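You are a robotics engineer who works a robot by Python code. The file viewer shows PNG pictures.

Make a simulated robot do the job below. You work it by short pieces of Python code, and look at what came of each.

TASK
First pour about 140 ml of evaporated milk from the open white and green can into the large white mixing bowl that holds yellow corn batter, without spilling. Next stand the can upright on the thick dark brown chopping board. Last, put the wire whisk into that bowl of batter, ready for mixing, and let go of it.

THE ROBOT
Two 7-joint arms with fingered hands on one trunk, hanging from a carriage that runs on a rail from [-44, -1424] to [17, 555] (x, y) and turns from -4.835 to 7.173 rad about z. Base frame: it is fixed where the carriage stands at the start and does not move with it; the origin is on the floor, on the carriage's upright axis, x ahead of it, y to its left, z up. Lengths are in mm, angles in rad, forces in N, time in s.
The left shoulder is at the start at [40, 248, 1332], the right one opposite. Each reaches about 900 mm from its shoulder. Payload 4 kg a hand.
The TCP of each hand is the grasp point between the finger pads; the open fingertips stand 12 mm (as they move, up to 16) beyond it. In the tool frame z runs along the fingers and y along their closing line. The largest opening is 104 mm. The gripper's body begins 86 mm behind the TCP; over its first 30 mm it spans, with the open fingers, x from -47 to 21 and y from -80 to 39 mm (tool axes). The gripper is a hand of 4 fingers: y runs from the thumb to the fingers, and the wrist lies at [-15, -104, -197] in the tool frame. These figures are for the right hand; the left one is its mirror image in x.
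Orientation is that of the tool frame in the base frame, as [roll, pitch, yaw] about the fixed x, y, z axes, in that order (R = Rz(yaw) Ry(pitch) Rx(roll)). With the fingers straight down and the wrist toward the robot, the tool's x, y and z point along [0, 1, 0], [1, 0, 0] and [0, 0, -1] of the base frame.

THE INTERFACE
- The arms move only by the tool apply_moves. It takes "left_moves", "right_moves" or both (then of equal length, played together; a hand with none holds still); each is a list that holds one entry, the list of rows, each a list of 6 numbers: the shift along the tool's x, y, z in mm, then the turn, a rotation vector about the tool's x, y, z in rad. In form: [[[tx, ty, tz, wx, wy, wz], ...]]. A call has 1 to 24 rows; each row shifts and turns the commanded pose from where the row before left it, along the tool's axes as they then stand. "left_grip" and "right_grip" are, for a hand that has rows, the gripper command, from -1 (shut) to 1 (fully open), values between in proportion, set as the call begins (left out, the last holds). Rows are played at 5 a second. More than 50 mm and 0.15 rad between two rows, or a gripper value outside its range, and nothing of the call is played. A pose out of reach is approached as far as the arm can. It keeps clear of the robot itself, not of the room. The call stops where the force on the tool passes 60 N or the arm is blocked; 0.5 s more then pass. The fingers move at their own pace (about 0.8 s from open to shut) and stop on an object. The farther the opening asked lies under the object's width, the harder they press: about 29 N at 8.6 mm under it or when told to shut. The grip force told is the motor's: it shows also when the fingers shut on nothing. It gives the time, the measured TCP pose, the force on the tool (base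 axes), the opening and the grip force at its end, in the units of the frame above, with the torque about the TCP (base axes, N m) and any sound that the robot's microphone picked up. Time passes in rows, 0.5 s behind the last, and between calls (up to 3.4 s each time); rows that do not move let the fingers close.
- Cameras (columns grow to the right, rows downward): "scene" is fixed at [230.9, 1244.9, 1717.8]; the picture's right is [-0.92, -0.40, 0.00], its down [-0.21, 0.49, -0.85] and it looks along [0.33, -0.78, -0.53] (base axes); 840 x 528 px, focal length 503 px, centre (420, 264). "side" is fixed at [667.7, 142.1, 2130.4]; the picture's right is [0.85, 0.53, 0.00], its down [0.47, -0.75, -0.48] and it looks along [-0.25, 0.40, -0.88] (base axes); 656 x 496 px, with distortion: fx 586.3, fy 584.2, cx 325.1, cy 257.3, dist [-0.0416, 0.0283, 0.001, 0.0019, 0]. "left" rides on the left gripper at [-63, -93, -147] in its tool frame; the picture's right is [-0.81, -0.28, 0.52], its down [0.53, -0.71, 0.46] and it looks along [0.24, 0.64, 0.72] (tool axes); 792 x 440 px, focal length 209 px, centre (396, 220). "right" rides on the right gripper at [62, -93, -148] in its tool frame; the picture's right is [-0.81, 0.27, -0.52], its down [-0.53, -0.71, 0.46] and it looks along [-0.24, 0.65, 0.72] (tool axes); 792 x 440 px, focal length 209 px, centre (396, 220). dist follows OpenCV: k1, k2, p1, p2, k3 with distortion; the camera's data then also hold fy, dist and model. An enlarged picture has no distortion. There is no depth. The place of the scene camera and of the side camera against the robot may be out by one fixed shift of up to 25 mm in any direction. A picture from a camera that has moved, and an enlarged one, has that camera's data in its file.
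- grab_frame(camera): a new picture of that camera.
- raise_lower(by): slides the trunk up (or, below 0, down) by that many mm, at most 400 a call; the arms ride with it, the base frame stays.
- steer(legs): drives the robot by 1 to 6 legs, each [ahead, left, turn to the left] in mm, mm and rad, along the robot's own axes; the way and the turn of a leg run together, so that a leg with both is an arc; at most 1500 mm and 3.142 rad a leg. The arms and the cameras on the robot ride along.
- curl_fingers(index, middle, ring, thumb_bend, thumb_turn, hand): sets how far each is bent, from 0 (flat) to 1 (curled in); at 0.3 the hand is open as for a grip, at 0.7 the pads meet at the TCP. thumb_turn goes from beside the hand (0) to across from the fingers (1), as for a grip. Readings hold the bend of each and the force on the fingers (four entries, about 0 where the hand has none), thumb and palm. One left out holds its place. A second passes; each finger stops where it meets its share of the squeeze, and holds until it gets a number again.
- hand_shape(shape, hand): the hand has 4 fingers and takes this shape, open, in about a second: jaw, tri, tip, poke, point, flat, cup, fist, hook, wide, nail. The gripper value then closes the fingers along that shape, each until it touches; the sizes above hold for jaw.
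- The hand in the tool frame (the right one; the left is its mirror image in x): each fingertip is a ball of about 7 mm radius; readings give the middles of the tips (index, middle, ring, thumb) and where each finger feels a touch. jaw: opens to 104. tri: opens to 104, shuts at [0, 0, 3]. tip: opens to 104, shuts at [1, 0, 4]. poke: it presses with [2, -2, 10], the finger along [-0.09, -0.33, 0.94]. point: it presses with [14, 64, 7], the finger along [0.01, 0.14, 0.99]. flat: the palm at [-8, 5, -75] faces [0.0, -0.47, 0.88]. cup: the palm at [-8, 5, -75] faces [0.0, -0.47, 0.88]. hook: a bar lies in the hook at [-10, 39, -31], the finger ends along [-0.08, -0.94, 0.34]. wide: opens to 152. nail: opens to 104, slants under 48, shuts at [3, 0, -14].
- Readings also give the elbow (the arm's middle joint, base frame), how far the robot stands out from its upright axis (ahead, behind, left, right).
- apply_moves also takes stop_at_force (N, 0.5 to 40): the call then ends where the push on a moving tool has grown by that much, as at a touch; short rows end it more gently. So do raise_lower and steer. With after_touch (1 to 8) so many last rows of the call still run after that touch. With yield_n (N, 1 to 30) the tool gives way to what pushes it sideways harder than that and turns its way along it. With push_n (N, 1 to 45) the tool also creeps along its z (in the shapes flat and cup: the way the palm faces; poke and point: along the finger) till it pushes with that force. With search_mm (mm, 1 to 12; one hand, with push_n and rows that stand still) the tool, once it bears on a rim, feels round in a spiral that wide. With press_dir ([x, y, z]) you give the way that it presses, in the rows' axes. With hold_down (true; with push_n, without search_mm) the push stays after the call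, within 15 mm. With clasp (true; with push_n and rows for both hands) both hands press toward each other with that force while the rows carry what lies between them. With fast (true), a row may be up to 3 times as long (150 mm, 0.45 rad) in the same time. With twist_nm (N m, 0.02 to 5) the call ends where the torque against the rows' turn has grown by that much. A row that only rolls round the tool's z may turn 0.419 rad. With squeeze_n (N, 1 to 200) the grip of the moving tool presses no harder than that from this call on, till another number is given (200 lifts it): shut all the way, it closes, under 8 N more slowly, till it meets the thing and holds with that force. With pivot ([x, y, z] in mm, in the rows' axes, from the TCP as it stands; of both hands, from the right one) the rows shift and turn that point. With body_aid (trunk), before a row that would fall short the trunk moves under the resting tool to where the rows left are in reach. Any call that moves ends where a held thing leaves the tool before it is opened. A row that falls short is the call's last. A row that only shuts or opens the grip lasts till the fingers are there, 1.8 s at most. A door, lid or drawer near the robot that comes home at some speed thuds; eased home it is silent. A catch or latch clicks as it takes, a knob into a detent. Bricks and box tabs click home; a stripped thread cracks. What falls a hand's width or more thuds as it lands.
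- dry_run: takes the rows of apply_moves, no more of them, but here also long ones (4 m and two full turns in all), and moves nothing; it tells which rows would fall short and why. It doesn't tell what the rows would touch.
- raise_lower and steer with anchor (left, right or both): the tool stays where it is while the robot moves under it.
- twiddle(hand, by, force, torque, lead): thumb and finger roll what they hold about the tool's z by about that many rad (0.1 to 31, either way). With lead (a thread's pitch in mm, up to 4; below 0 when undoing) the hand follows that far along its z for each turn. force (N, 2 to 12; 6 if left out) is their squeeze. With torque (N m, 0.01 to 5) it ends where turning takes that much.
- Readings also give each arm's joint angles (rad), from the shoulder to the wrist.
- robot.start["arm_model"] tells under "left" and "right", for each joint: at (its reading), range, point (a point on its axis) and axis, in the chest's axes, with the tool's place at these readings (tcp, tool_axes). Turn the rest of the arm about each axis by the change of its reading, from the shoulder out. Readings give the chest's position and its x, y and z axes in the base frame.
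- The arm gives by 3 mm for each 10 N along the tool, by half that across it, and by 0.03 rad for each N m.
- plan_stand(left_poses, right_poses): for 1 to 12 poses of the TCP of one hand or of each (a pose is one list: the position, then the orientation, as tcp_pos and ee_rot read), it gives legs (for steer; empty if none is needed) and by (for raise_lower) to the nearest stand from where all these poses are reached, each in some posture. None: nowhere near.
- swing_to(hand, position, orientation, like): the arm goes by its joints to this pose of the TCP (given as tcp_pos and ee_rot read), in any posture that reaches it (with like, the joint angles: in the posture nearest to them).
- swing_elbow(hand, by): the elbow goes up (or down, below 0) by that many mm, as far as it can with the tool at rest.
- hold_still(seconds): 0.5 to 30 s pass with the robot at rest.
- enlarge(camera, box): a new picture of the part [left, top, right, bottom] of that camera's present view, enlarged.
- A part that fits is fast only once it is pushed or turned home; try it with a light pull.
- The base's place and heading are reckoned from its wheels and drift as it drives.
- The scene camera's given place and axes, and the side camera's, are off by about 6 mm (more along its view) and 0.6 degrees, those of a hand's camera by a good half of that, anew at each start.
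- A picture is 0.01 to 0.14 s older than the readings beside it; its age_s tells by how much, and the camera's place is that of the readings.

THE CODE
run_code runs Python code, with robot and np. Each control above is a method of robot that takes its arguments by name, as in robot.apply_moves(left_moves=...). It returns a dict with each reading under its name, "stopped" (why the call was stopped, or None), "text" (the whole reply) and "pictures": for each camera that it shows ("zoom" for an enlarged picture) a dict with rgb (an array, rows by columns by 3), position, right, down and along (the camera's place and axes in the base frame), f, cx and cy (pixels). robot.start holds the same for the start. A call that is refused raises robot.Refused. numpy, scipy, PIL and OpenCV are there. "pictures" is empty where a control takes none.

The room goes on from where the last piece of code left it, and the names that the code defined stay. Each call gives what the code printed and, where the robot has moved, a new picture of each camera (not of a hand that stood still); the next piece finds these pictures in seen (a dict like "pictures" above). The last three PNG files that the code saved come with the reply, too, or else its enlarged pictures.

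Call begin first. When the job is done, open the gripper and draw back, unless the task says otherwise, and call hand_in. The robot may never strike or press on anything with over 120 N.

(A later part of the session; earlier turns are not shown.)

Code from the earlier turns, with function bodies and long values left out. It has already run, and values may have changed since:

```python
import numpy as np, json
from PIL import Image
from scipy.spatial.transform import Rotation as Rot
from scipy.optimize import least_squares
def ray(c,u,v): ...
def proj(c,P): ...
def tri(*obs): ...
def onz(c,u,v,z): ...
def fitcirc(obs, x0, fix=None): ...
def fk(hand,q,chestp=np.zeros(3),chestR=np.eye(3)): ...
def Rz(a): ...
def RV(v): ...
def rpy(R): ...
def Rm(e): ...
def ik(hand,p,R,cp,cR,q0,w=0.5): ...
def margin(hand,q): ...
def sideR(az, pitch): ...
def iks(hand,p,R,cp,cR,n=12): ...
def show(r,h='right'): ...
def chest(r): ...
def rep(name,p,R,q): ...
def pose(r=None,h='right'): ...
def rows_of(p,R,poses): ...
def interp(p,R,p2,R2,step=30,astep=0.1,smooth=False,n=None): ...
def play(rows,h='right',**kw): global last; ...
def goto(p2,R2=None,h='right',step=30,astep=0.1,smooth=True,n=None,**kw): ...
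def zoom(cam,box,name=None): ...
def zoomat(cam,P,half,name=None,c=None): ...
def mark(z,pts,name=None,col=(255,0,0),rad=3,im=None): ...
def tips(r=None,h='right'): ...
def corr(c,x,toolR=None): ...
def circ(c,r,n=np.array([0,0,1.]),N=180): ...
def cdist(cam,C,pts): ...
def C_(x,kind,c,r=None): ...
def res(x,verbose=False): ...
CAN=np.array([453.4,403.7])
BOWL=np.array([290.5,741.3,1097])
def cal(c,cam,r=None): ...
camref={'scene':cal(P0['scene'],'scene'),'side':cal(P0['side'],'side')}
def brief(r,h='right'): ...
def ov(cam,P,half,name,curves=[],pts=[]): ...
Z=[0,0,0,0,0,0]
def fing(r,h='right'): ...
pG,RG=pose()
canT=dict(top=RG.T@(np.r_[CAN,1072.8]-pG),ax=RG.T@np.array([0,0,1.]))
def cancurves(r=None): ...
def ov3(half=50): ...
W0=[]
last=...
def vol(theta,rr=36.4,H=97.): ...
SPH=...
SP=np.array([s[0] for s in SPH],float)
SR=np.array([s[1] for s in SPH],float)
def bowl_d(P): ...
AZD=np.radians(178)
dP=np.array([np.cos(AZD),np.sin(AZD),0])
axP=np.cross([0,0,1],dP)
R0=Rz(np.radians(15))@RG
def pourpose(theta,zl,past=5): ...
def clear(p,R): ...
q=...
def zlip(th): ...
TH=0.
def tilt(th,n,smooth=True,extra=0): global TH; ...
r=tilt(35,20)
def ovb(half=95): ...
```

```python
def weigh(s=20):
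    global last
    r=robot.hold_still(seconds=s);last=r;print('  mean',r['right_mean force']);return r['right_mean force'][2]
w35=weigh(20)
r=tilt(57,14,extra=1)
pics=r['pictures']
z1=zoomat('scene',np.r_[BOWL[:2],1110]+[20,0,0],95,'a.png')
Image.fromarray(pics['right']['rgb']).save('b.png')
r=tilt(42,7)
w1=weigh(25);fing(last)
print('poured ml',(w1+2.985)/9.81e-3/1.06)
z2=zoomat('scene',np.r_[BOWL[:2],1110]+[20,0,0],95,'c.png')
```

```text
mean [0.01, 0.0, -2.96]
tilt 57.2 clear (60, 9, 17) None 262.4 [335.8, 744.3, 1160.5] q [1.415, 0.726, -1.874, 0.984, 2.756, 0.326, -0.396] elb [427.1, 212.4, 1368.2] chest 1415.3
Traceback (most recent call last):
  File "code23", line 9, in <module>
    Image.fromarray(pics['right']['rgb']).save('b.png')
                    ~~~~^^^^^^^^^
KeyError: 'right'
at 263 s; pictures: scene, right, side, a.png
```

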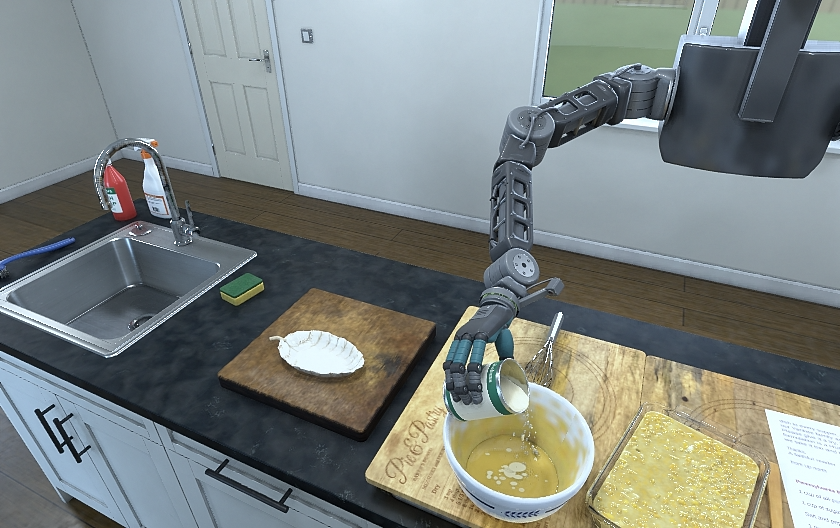

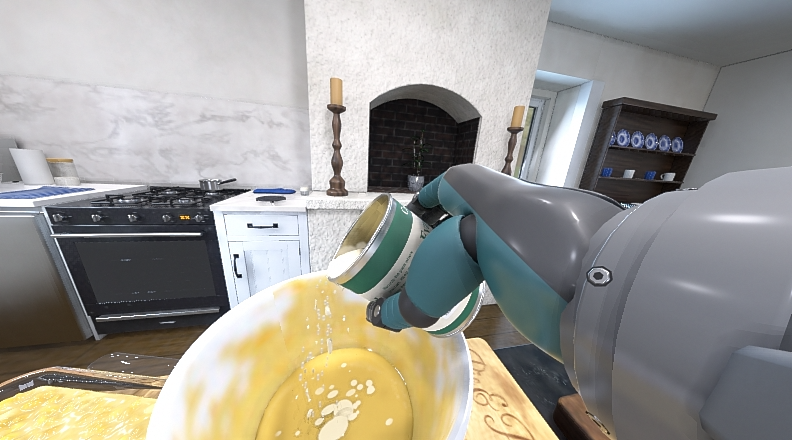

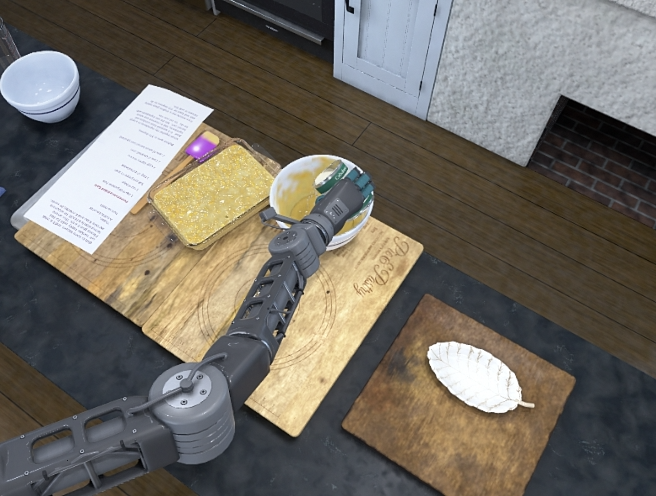

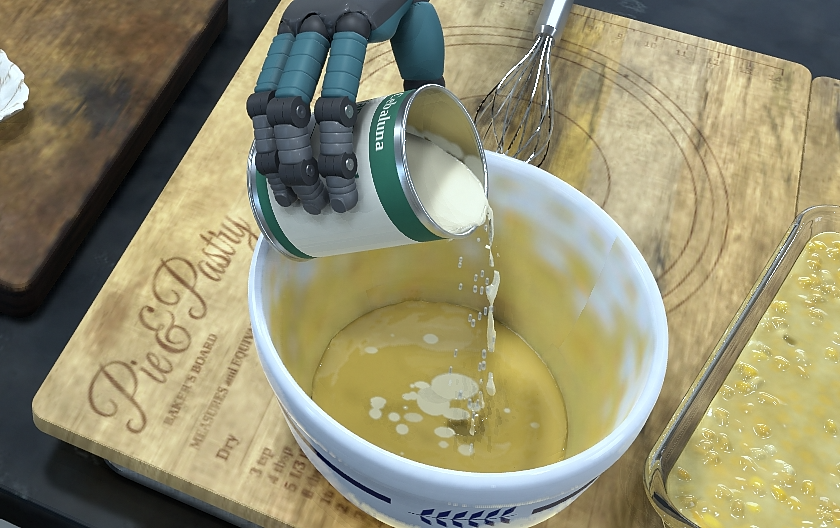

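```python
r=tilt(44,8)
w1=weigh(25);fing(last)
print('poured ml',(w1+2.98)/9.81e-3/1.06)
z2=zoomat('scene',np.r_[BOWL[:2],1110]+[20,0,0],95,'a.png')
z3=zoomat('side',np.r_[BOWL[:2],1050],100,'b.png')
```

```text
tilt 43.9 clear (52, 9, 20) None 269.0 [333.2, 743.5, 1162.1] q [1.267, 0.744, -1.613, 0.941, 2.548, 0.215, -0.162] elb [434.9, 204.3, 1334.7] chest 1415.3
  mean [0.01, -0.03, -2.64]
 w 61.6 F 18.1 [10.6, 6.1, 2.2, 0.1, 19.2, 0.0] touch [[4.8, 34.5, 3.4], [-12.2, 36.3, 3.0], [-28.2, 37.2, -1.4], [1.6, -36.7, -5.2]] mean [0.01, -0.03, -2.64]
poured ml 32.69670917238858
at 296 s; pictures: scene, right, side, a.png, b.png
```

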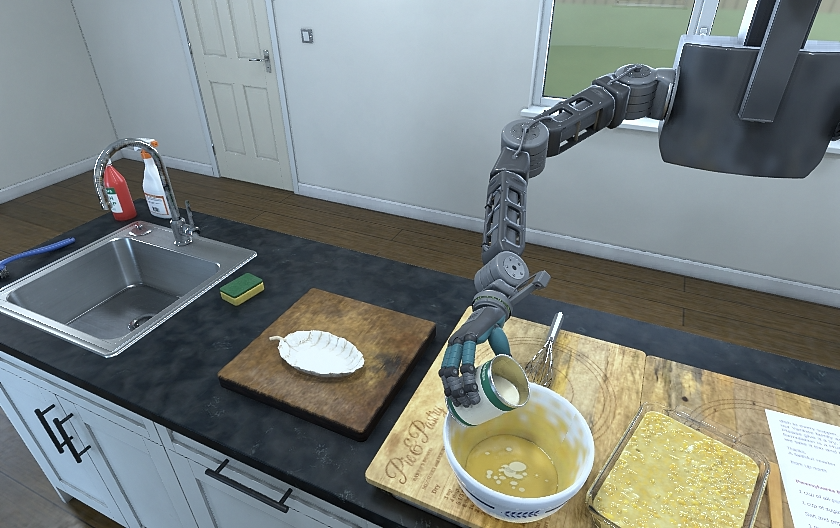

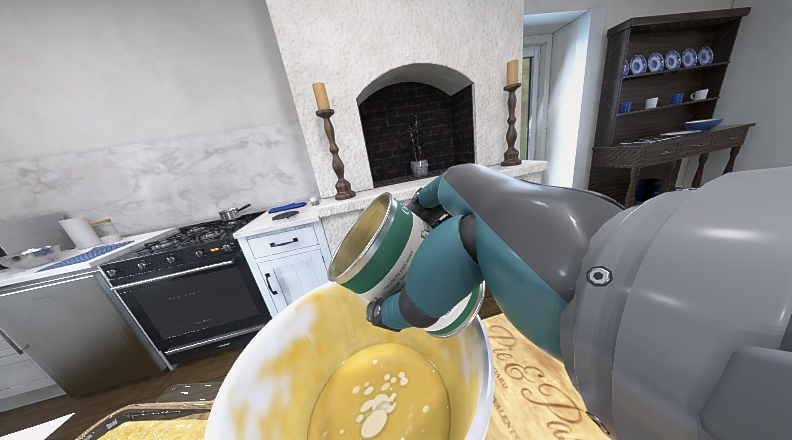

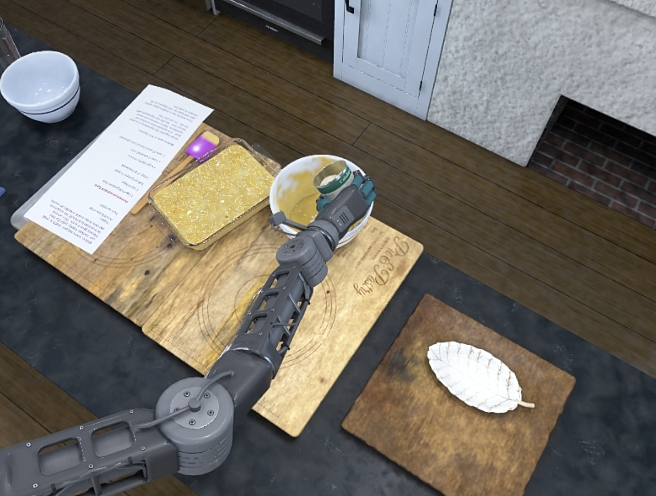

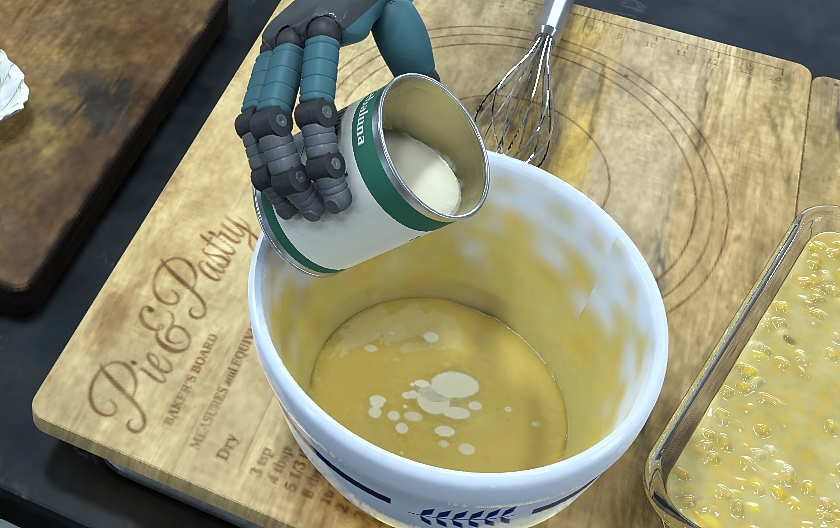

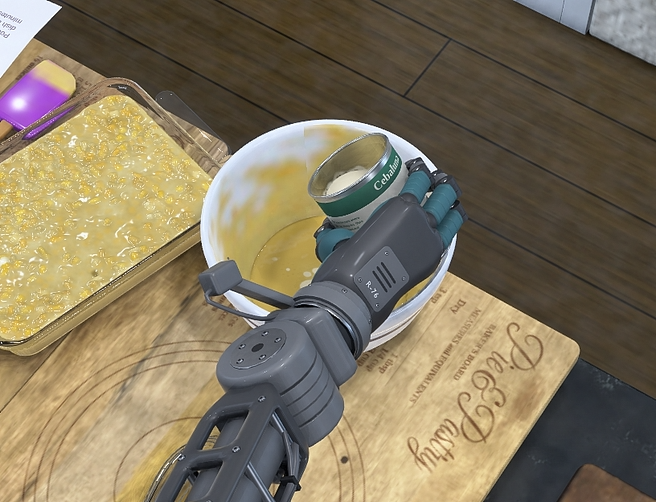

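```python
r=tilt(55,6)
r=tilt(67,16,extra=3)
z2=zoomat('scene',np.r_[BOWL[:2],1110]+[20,0,0],95,'a.png')
r=play([Z]*10)
r=tilt(54,8)
w2=weigh(30);fing(last)
print('poured ml',(w2+2.98)/9.81e-3/1.06)
z2=zoomat('scene',np.r_[BOWL[:2],1110]+[20,0,0],95,'b.png')
```

```text
tilt 54.9 clear (55, 9, 14) None 301.1 [337.1, 745.9, 1157.6] q [1.382, 0.724, -1.824, 0.96, 2.705, 0.3, -0.347] elb [429.4, 212.6, 1357.2] chest 1415.3
tilt 67.3 clear (61, 1, 18) None 305.2 [334.9, 745.0, 1163.5] q [1.538, 0.684, -2.098, 1.018, 2.855, 0.408, -0.49] elb [417.8, 224.2, 1395.2] chest 1416.4
tilt 53.8 clear (56, 9, 18) None 310.4 [333.9, 744.7, 1158.8] q [1.414, 0.721, -1.892, 0.967, 2.681, 0.311, -0.251] elb [427.6, 214.9, 1368.4] chest 1416.4
  mean [0.03, -0.01, -1.87]
 w 61.1 F 17.9 [10.8, 6.2, 2.4, 0.1, 19.0, 0.1] touch [[4.9, 35.1, 2.9], [-11.9, 34.6, 2.2], [-27.8, 37.6, -1.2], [0.7, -36.5, -4.8]] mean [0.03, -0.01, -1.87]
poured ml 106.74513876868039
at 341 s; pictures: scene, right, side, a.png, b.png
```

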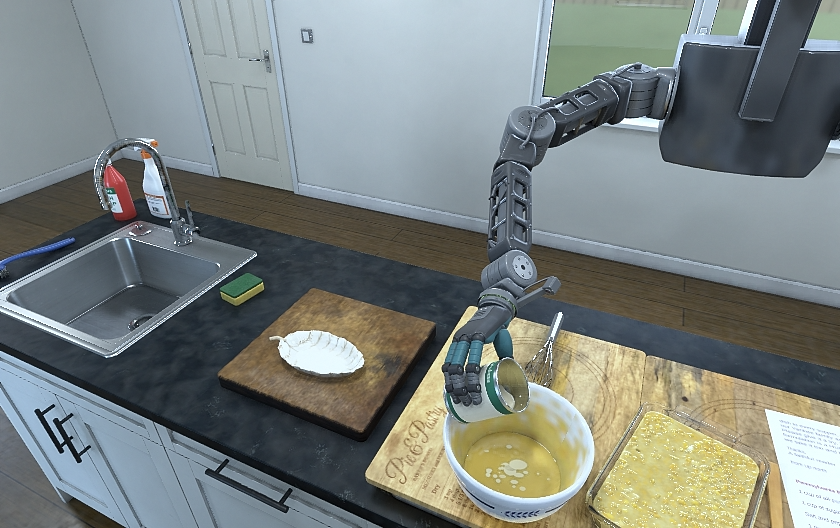

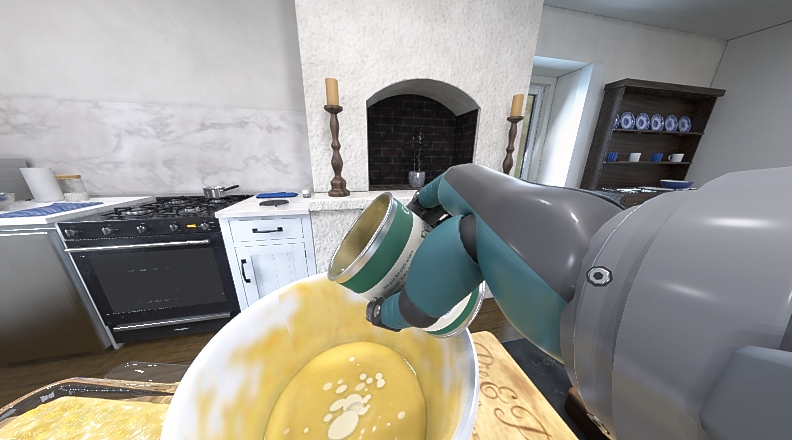

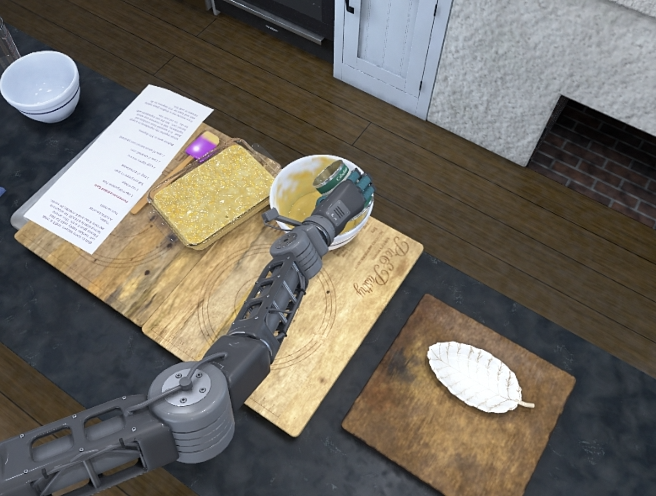

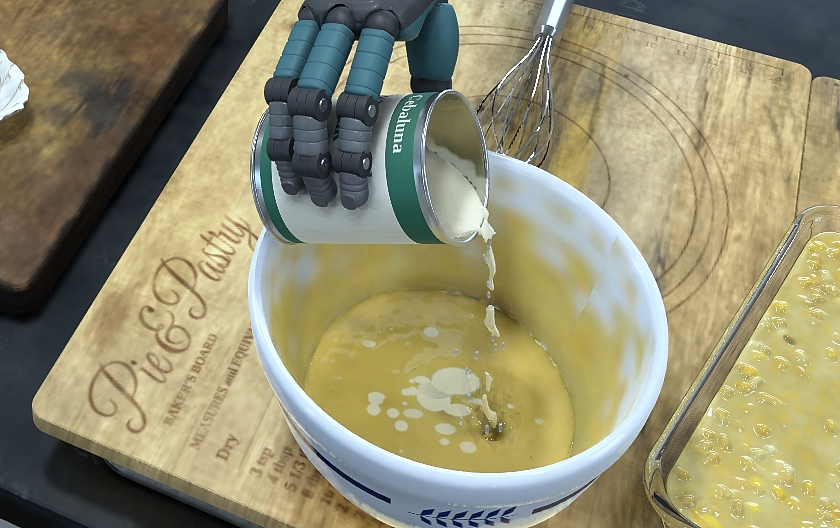

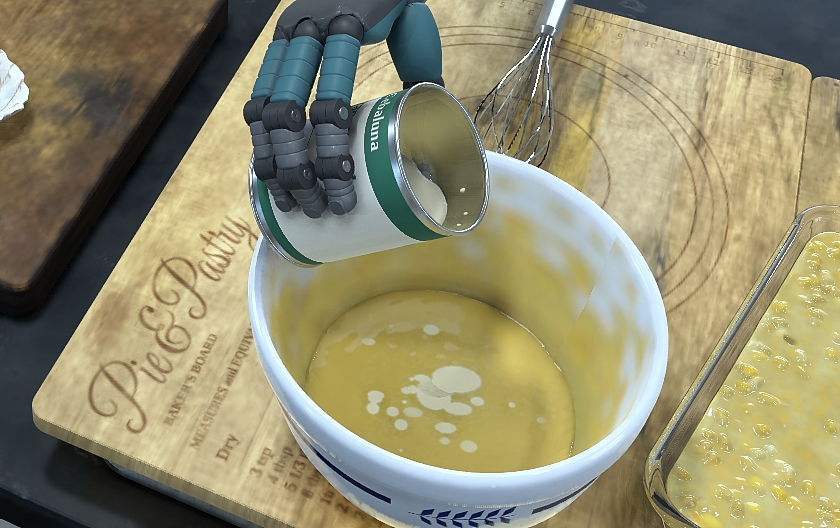

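```python
r=tilt(65,7)
r=tilt(71.8,10,extra=3)
z2=zoomat('scene',np.r_[BOWL[:2],1110]+[20,0,0],95,'a.png')
r=play([Z]*10)
r=tilt(56,9)
w3=weigh(30);w3b=weigh(30);fing(last)
print('poured ml',((w3+w3b)/2+2.98)/9.81e-3/1.06)
z2=zoomat('scene',np.r_[BOWL[:2],1110]+[20,0,0],95,'b.png')
```

```text
tilt 65.1 clear (61, 1, 18) None 342.4 [334.3, 744.5, 1162.4] q [1.517, 0.696, -2.058, 1.014, 2.831, 0.394, -0.464] elb [423.9, 222.9, 1388.0] chest 1416.4
tilt 72.0 clear (62, 1, 21) None 345.6 [333.8, 744.7, 1166.4] q [1.714, 0.543, -2.541, 1.021, 2.848, 0.48, -0.175] elb [387.1, 240.1, 1442.7] chest 1422.7
tilt 55.7 clear (59, 9, 18) None 351.0 [334.2, 743.4, 1160.8] q [1.532, 0.672, -2.152, 0.97, 2.663, 0.365, -0.063] elb [417.9, 224.3, 1393.2] chest 1419.9
  mean [0.03, 0.03, -1.46]
  mean [0.01, 0.02, -1.49]
 w 61.2 F 17.7 [10.9, 6.2, 2.1, 0.1, 18.8, 0.1] touch [[4.7, 35.6, 3.7], [-11.8, 34.6, 2.9], [-28.3, 37.0, -0.8], [0.6, -35.3, -5.3]] mean [0.01, 0.02, -1.49]
poured ml 144.73102148366124
at 411 s; pictures: scene, side, a.png, b.png
```

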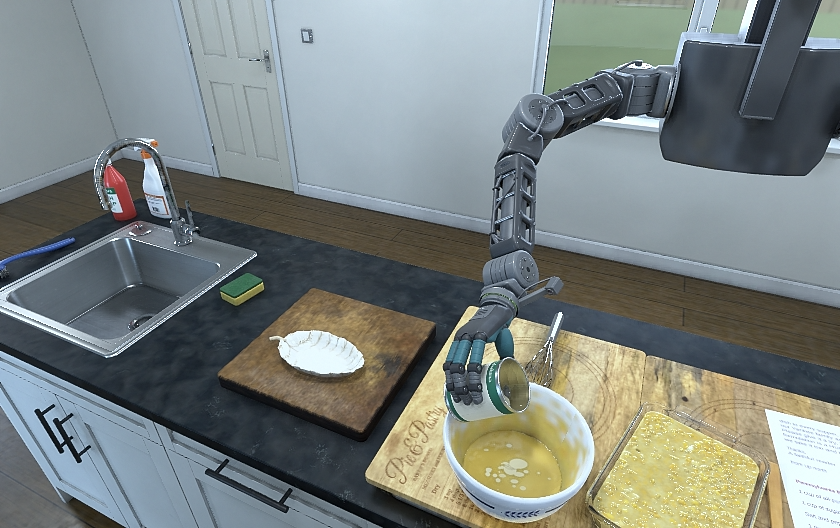

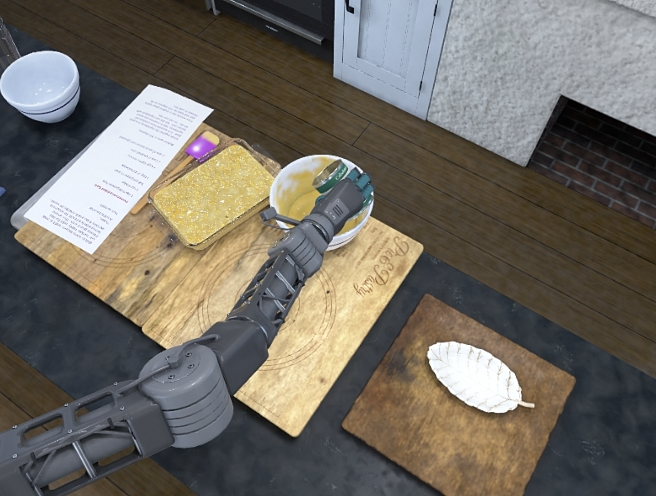

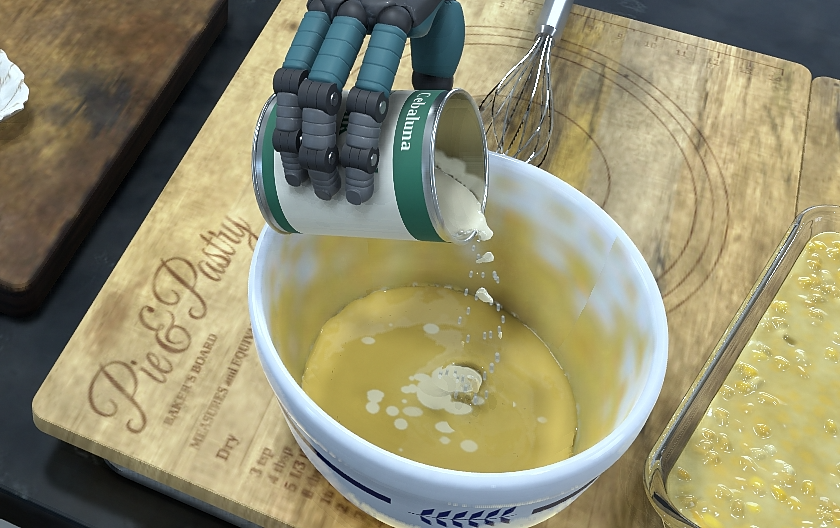

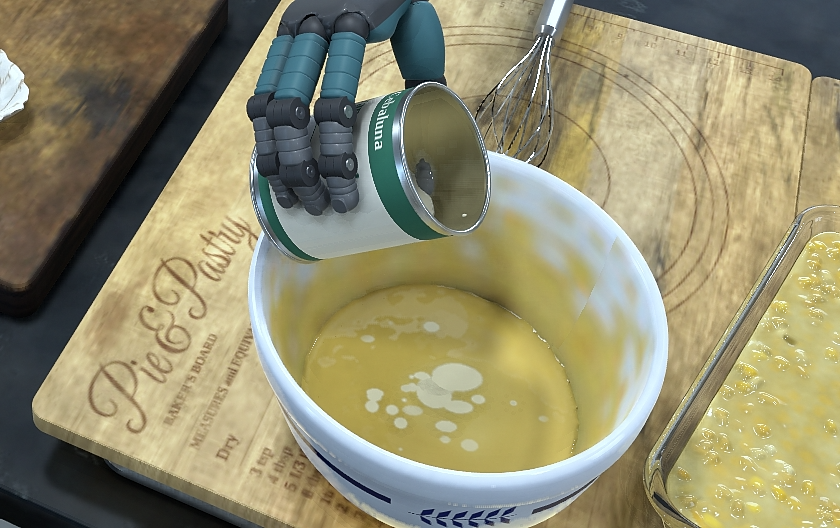

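```python
r=tilt(0,24);fing(r)
S,D=camref['scene'],camref['side']
zS=cal(zoom('scene',[200,270,460,450],'a.png'),'scene');zD=cal(zoom('side',[330,280,590,496],'b.png'),'side')
for a,b in [((342,426),(436,323)),((428,294),(364,433)),((576,377),(218,374))]:
    print(tri((D,*a),(S,*b)))
print('leaf',[onz(D,u,v,985).round() for u,v in [(428,350),(437,380),(462,401),(490,412),(520,404),(535,405),(500,360),(455,341)]])
```

```text
tilt 0.1 clear (45, 11, 44) None 416.4 [316.2, 745.7, 1191.0] q [1.166, 0.7, -1.485, 0.845, 1.504, 0.243, 1.522] elb [421.6, 205.2, 1319.5] chest 1419.9
 w 60.9 F 18.2 [10.8, 6.5, 2.3, 0.0, 18.4, 0.1] touch [[5.0, 34.5, 3.3], [-11.4, 34.5, 3.1], [-28.5, 37.1, -0.9], [1.2, -35.6, -4.7]] mean None
(array([560.521, 383.111, 950.422]), [1.1, 1.1])
(array([569.81 , 728.187, 948.128]), [4.3, 4.3])
(array([916.154, 718.569, 954.771]), [2.0, 2.0])
leaf [array([634., 600., 985.]), array([678., 553., 985.]), array([738., 541., 985.]), array([794., 550., 985.]), array([837., 595., 985.]), array([863., 609., 985.]), array([767., 657., 985.]), array([672., 646., 985.])]
at 416 s; pictures: scene, right, side, a.png, b.png
```

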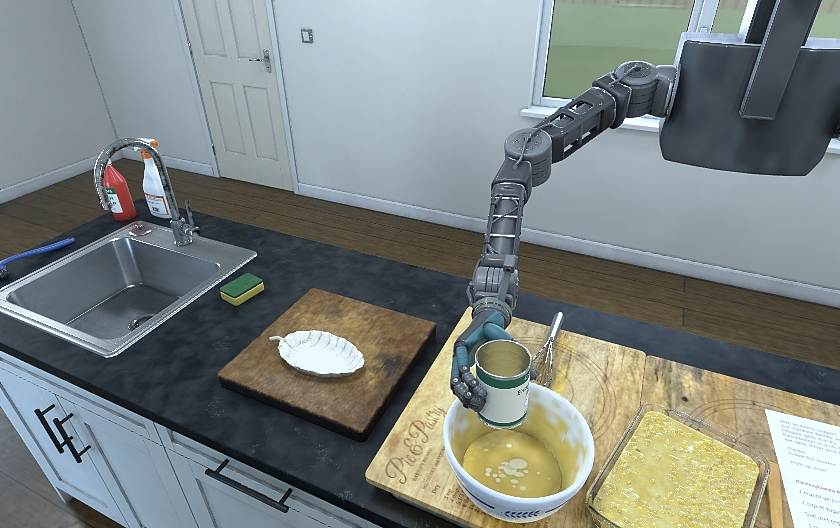

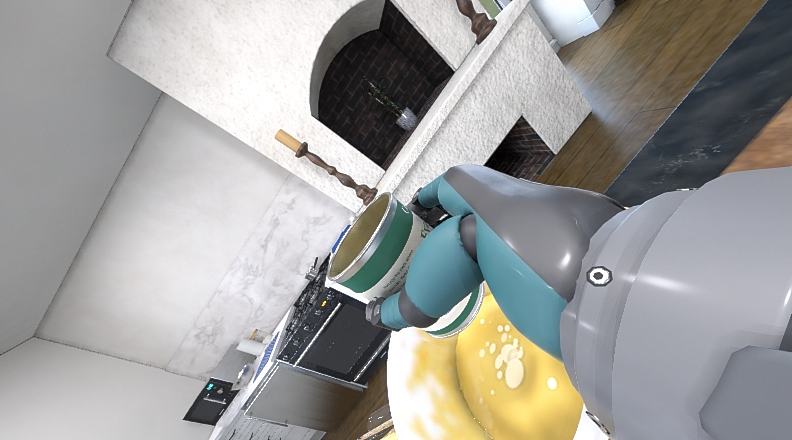

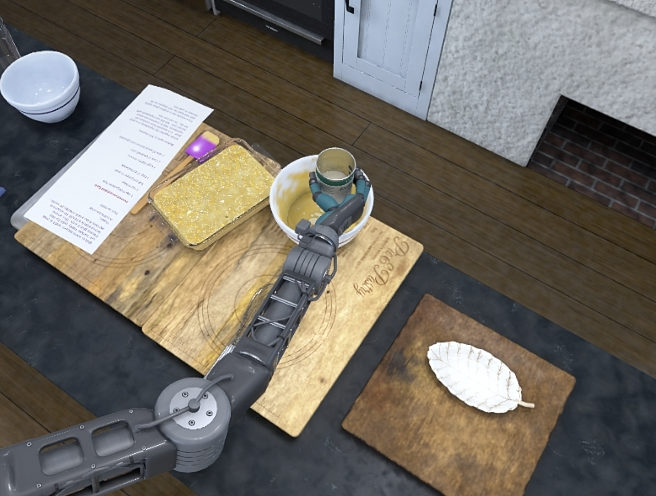

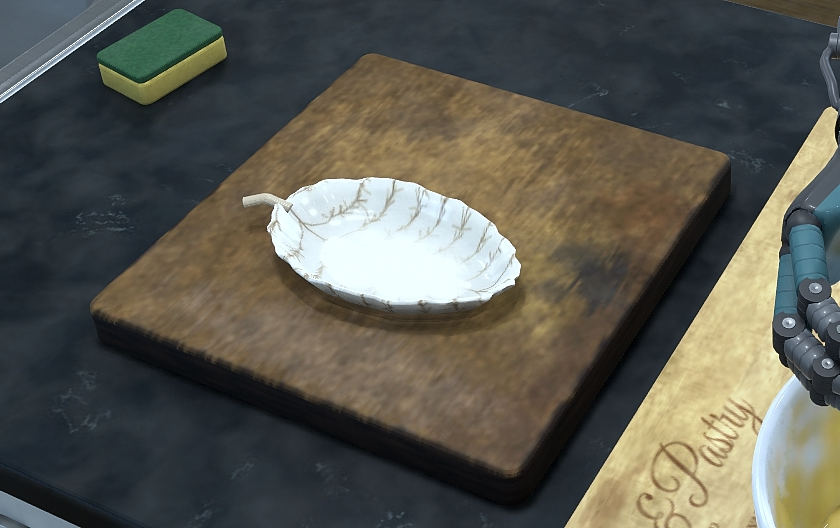

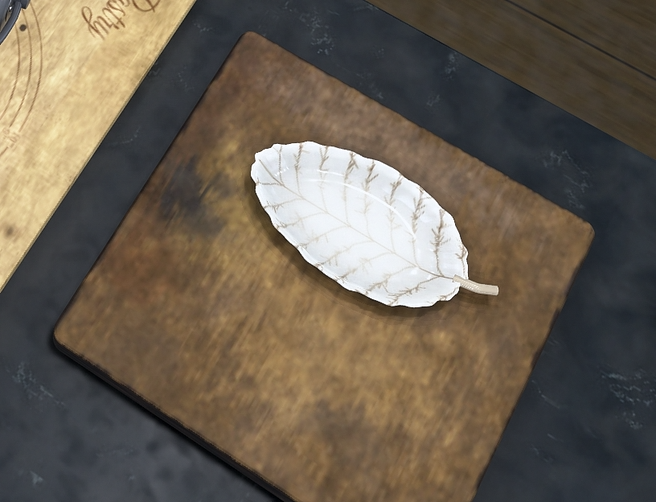

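```python
Rpl=Rz(np.radians(-5))@RG
r=goto([560,520,1190],Rpl,n=20);brief(r)
r=goto([636,462,1060],Rpl,n=18);brief(r)
w4=weigh(20);fing(last)
zz=ov3(45)
```

```text
None 420.7 [562.1, 519.9, 1189.7] q [0.852, 1.511, -1.435, 1.588, 2.096, 0.552, 1.087] elb [564.2, 1.3, 1391.8] chest 1422.1
None 424.7 [633.9, 461.9, 1061.5] q [0.682, 1.321, -1.607, 1.152, 1.71, 0.817, 1.623] elb [548.7, 27.8, 1337.5] chest 1423.9
  mean [0.0, -0.03, -1.53]
 w 62.3 F 18.1 [10.8, 7.3, 2.6, 0.0, 19.7, 0.0] touch [[5.2, 34.8, 2.7], [-11.8, 35.5, 2.9], [-28.0, 36.4, -0.4], [1.5, -36.5, -5.4]] mean [0.0, -0.03, -1.53]
at 445 s; pictures: scene, right, side, a.png, b.png, c.png
```

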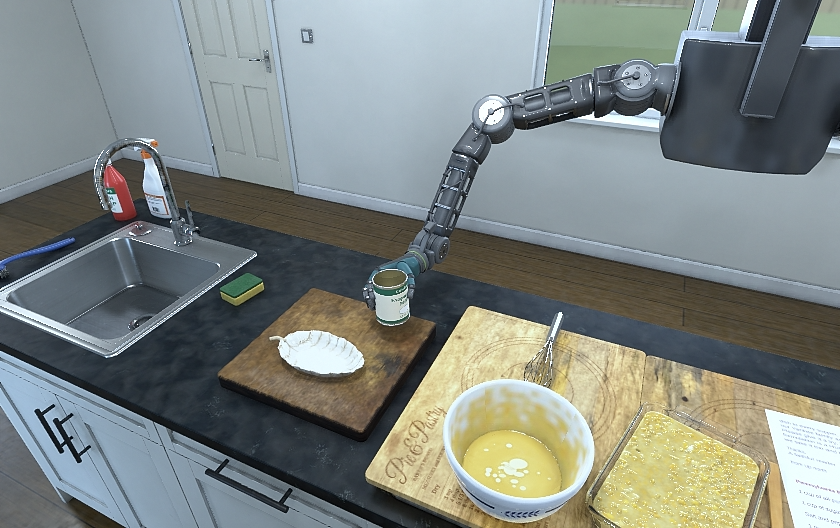

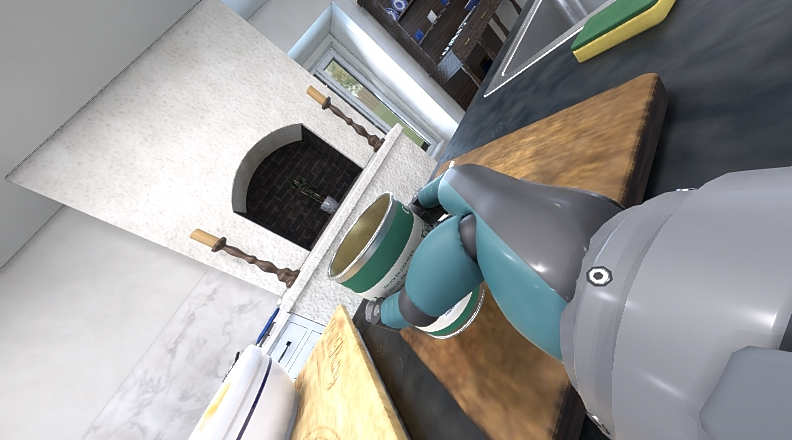

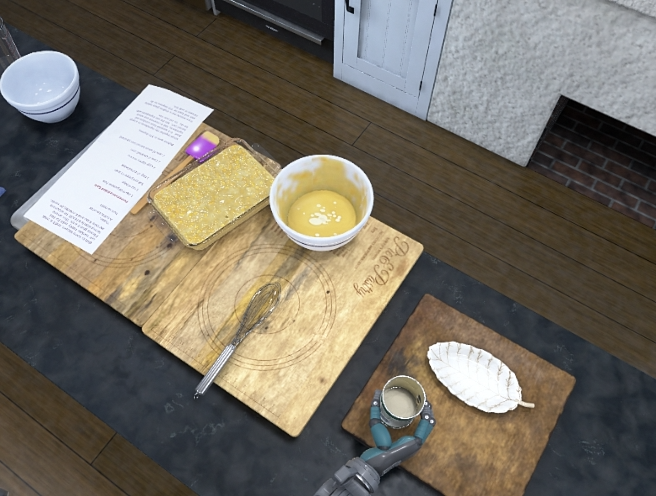

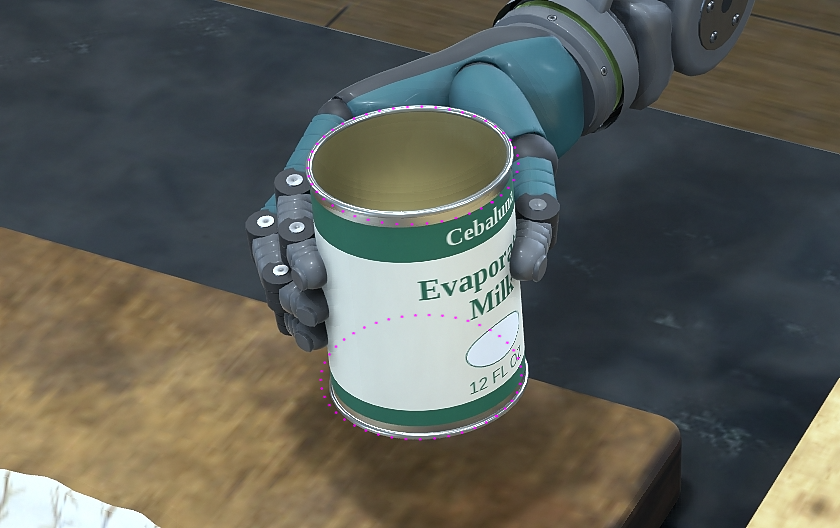

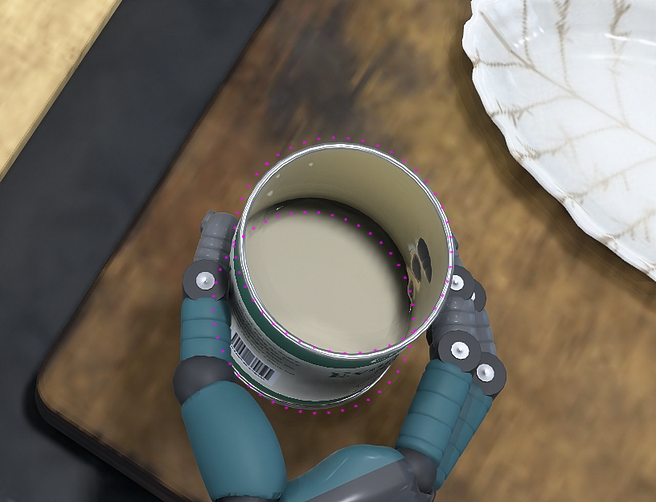

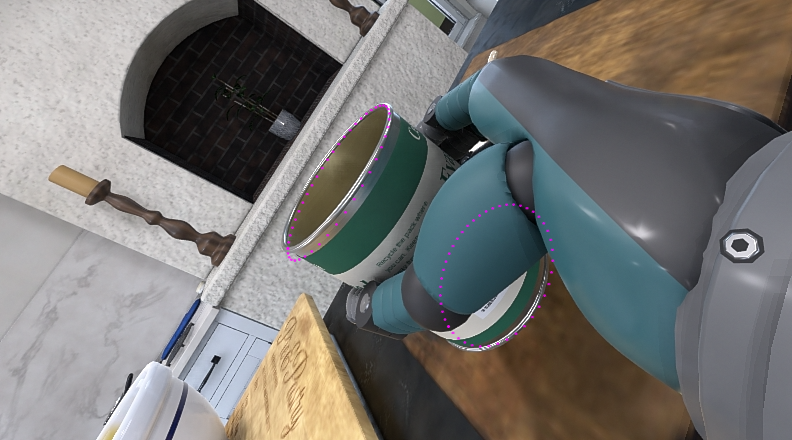

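```python
top=[(zz[0],[(306,168),(330,125),(410,104),(480,120),(515,160),(490,200),(405,222),(340,208)]),(zz[1],[(235,240),(262,175),(340,142),(415,170),(455,250),(425,330),(350,365),(270,330)]),(zz[2],[(283,238),(305,180),(345,128),(382,102),(394,125),(375,180),(335,232),(298,257)])]
bot=[(zz[0],[(330,388),(360,422),(420,440),(490,425),(528,380)]),(zz[1],[(235,375),(270,403),(310,411),(355,402),(388,372)]),(zz[2],[(445,340),(475,351),(515,325),(545,280)])]
def fitcan(top,bot,x0):
    def rs(x):
        a=np.r_[x[3:5],1];a/=np.linalg.norm(a)
        return np.concatenate([cdist(c,circ(x[:3],38.4,a),p) for c,p in top]+[cdist(c,circ(x[:3]-97.8*a,38.4,a),p) for c,p in bot])
    s=least_squares(rs,x0,loss='soft_l1',f_scale=2);print(s.x,np.abs(s.fun).mean());a=np.r_[s.x[3:5],1];return s.x[:3],a/np.linalg.norm(a)
p,R=pose();t,a=fitcan(top,bot,np.r_[p+R@canT['top'],0,0])
canT=dict(top=R.T@(t-p),ax=R.T@a)
Rlev=RV(np.cross(a,[0,0,1]))@R
botT=canT['top']-98.8*canT['ax']
pl=np.array([640,455,970.])-Rlev@botT
r=goto(pl,Rlev,step=10,stop_at_force=3);brief(r)
if not r['stopped']:
    r=goto(pl-[0,0,30],Rlev,n=20,smooth=False,stop_at_force=2);brief(r)
p,R=pose();print('can bottom',p+R@botT)
w=weigh(3);fing(last)
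zz=ov3(45)
```

```text
[ 640.058  452.836 1100.938    0.041   -0.023] 2.831955446866884
None 446.5 [634.6, 463.8, 1029.7] q [0.649, 1.234, -1.613, 1.031, 1.695, 0.833, 1.621] elb [538.3, 41.8, 1317.3] chest 1423.9
STOPPED stopped in row 13 (right hand): the force on the tool changed by as much as was asked; the commanded pose now lies on the row's line, as far along as the tool got
stopped in row 13 (right hand): the force on the tool changed by as much as was asked; the commanded pose now lies on the row's line, as far along as the tool got 449.6 [636.7, 463.7, 1013.3] q [0.628, 1.176, -1.614, 0.946, 1.676, 0.852, 1.66] elb [531.0, 47.0, 1299.8] chest 1423.9
can bottom [641.436 455.561 954.177]
  mean [0.14, 0.31, -0.31]
 w 61.9 F 17.6 [11.1, 7.4, 2.5, 0.0, 19.5, 0.0] touch [[6.8, 34.7, 3.1], [-10.9, 35.0, 2.6], [-27.4, 35.7, -0.4], [2.3, -36.4, -4.8]] mean [0.14, 0.31, -0.31]
at 453 s; pictures: scene, right, side, a.png, b.png, c.png
```

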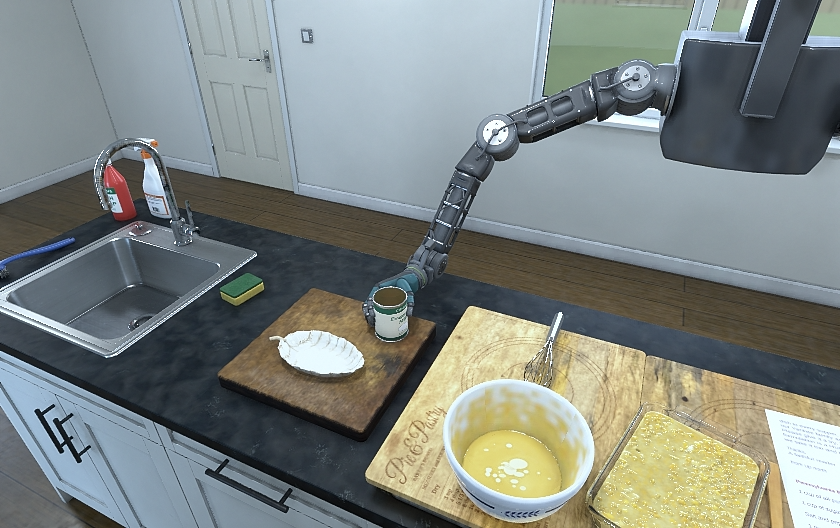

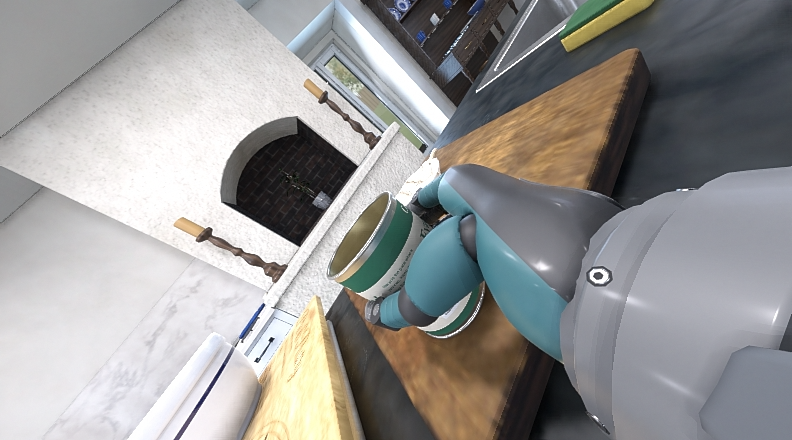

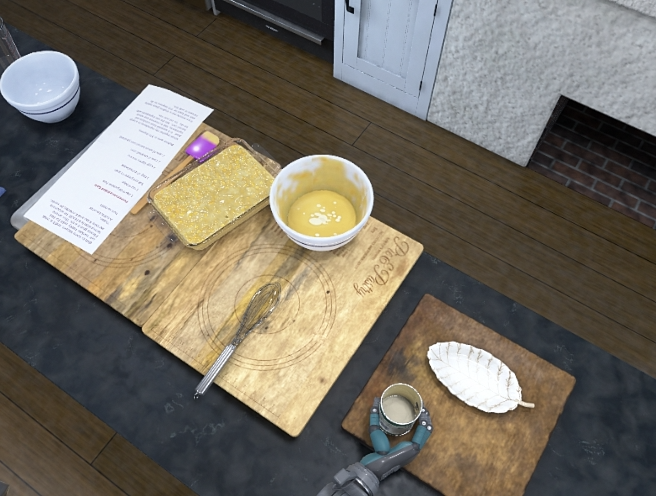

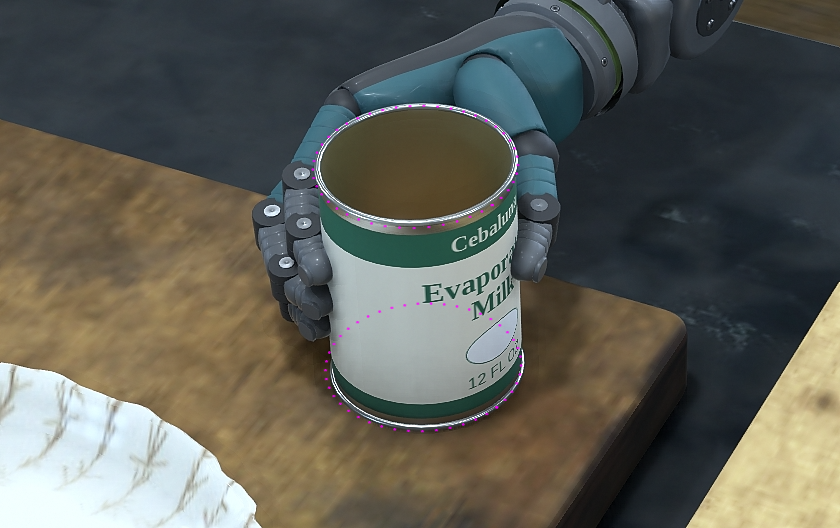

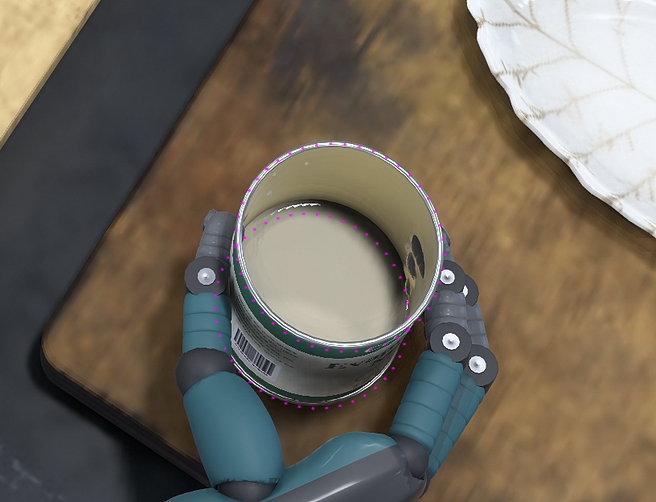

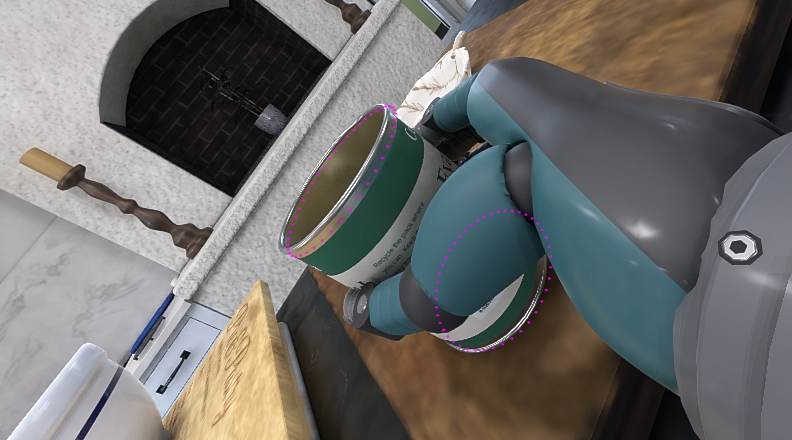

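```python
r=play([Z]*4,right_grip=-1,squeeze_n=4);fing(r)
r=play([Z]*4,right_grip=0.5);fing(r)
r=play([Z]*4,right_grip=1);fing(r)
p,R=pose();zt=R[:,2].copy();zt[2]=0;zt/=np.linalg.norm(zt)
r=goto(p-65*zt+[0,0,15],R,step=12,stop_at_force=3);brief(r)
r=goto(p-65*zt+[0,0,190],R,step=30);brief(r)
C2=np.array([641,455,1005.])
zS2=cal(zoomat('scene',C2,35,'a.png'),'scene');zD2=cal(zoomat('side',C2,40,'b.png'),'side')
zW=cal(zoomat('side',[295,400,990],70,'c.png'),'side')
```

```text
w 64.8 F 4.6 [3.8, 2.6, 1.0, 0.1, 6.8, 0.1] touch [[6.1, 33.7, 3.0], [-12.2, 34.8, 2.8], [-26.6, 36.4, -0.9], [1.4, -36.8, -5.0]] mean [0.27, 0.18, -0.43]
 w 77.5 F 0.0 [0.1, 0.1, 0.0, 0.0, 0.0, 0.1] touch None mean [0.16, -0.04, 0.38]
 w 102.7 F 0.2 [0.0, 0.1, 0.0, 0.0, 0.0, 0.0] touch None mean [-0.02, 0.05, 0.03]
None 459.9 [666.4, 404.7, 1027.2] q [0.545, 1.316, -1.618, 1.058, 1.665, 0.934, 1.707] elb [549.7, 17.4, 1329.2] chest 1423.9
None 462.1 [668.4, 403.7, 1202.2] q [0.642, 1.791, -1.438, 1.576, 1.682, 0.67, 1.613] elb [568.3, -59.9, 1450.5] chest 1417.3
at 462 s; pictures: scene, right, side, a.png, b.png, c.png
```

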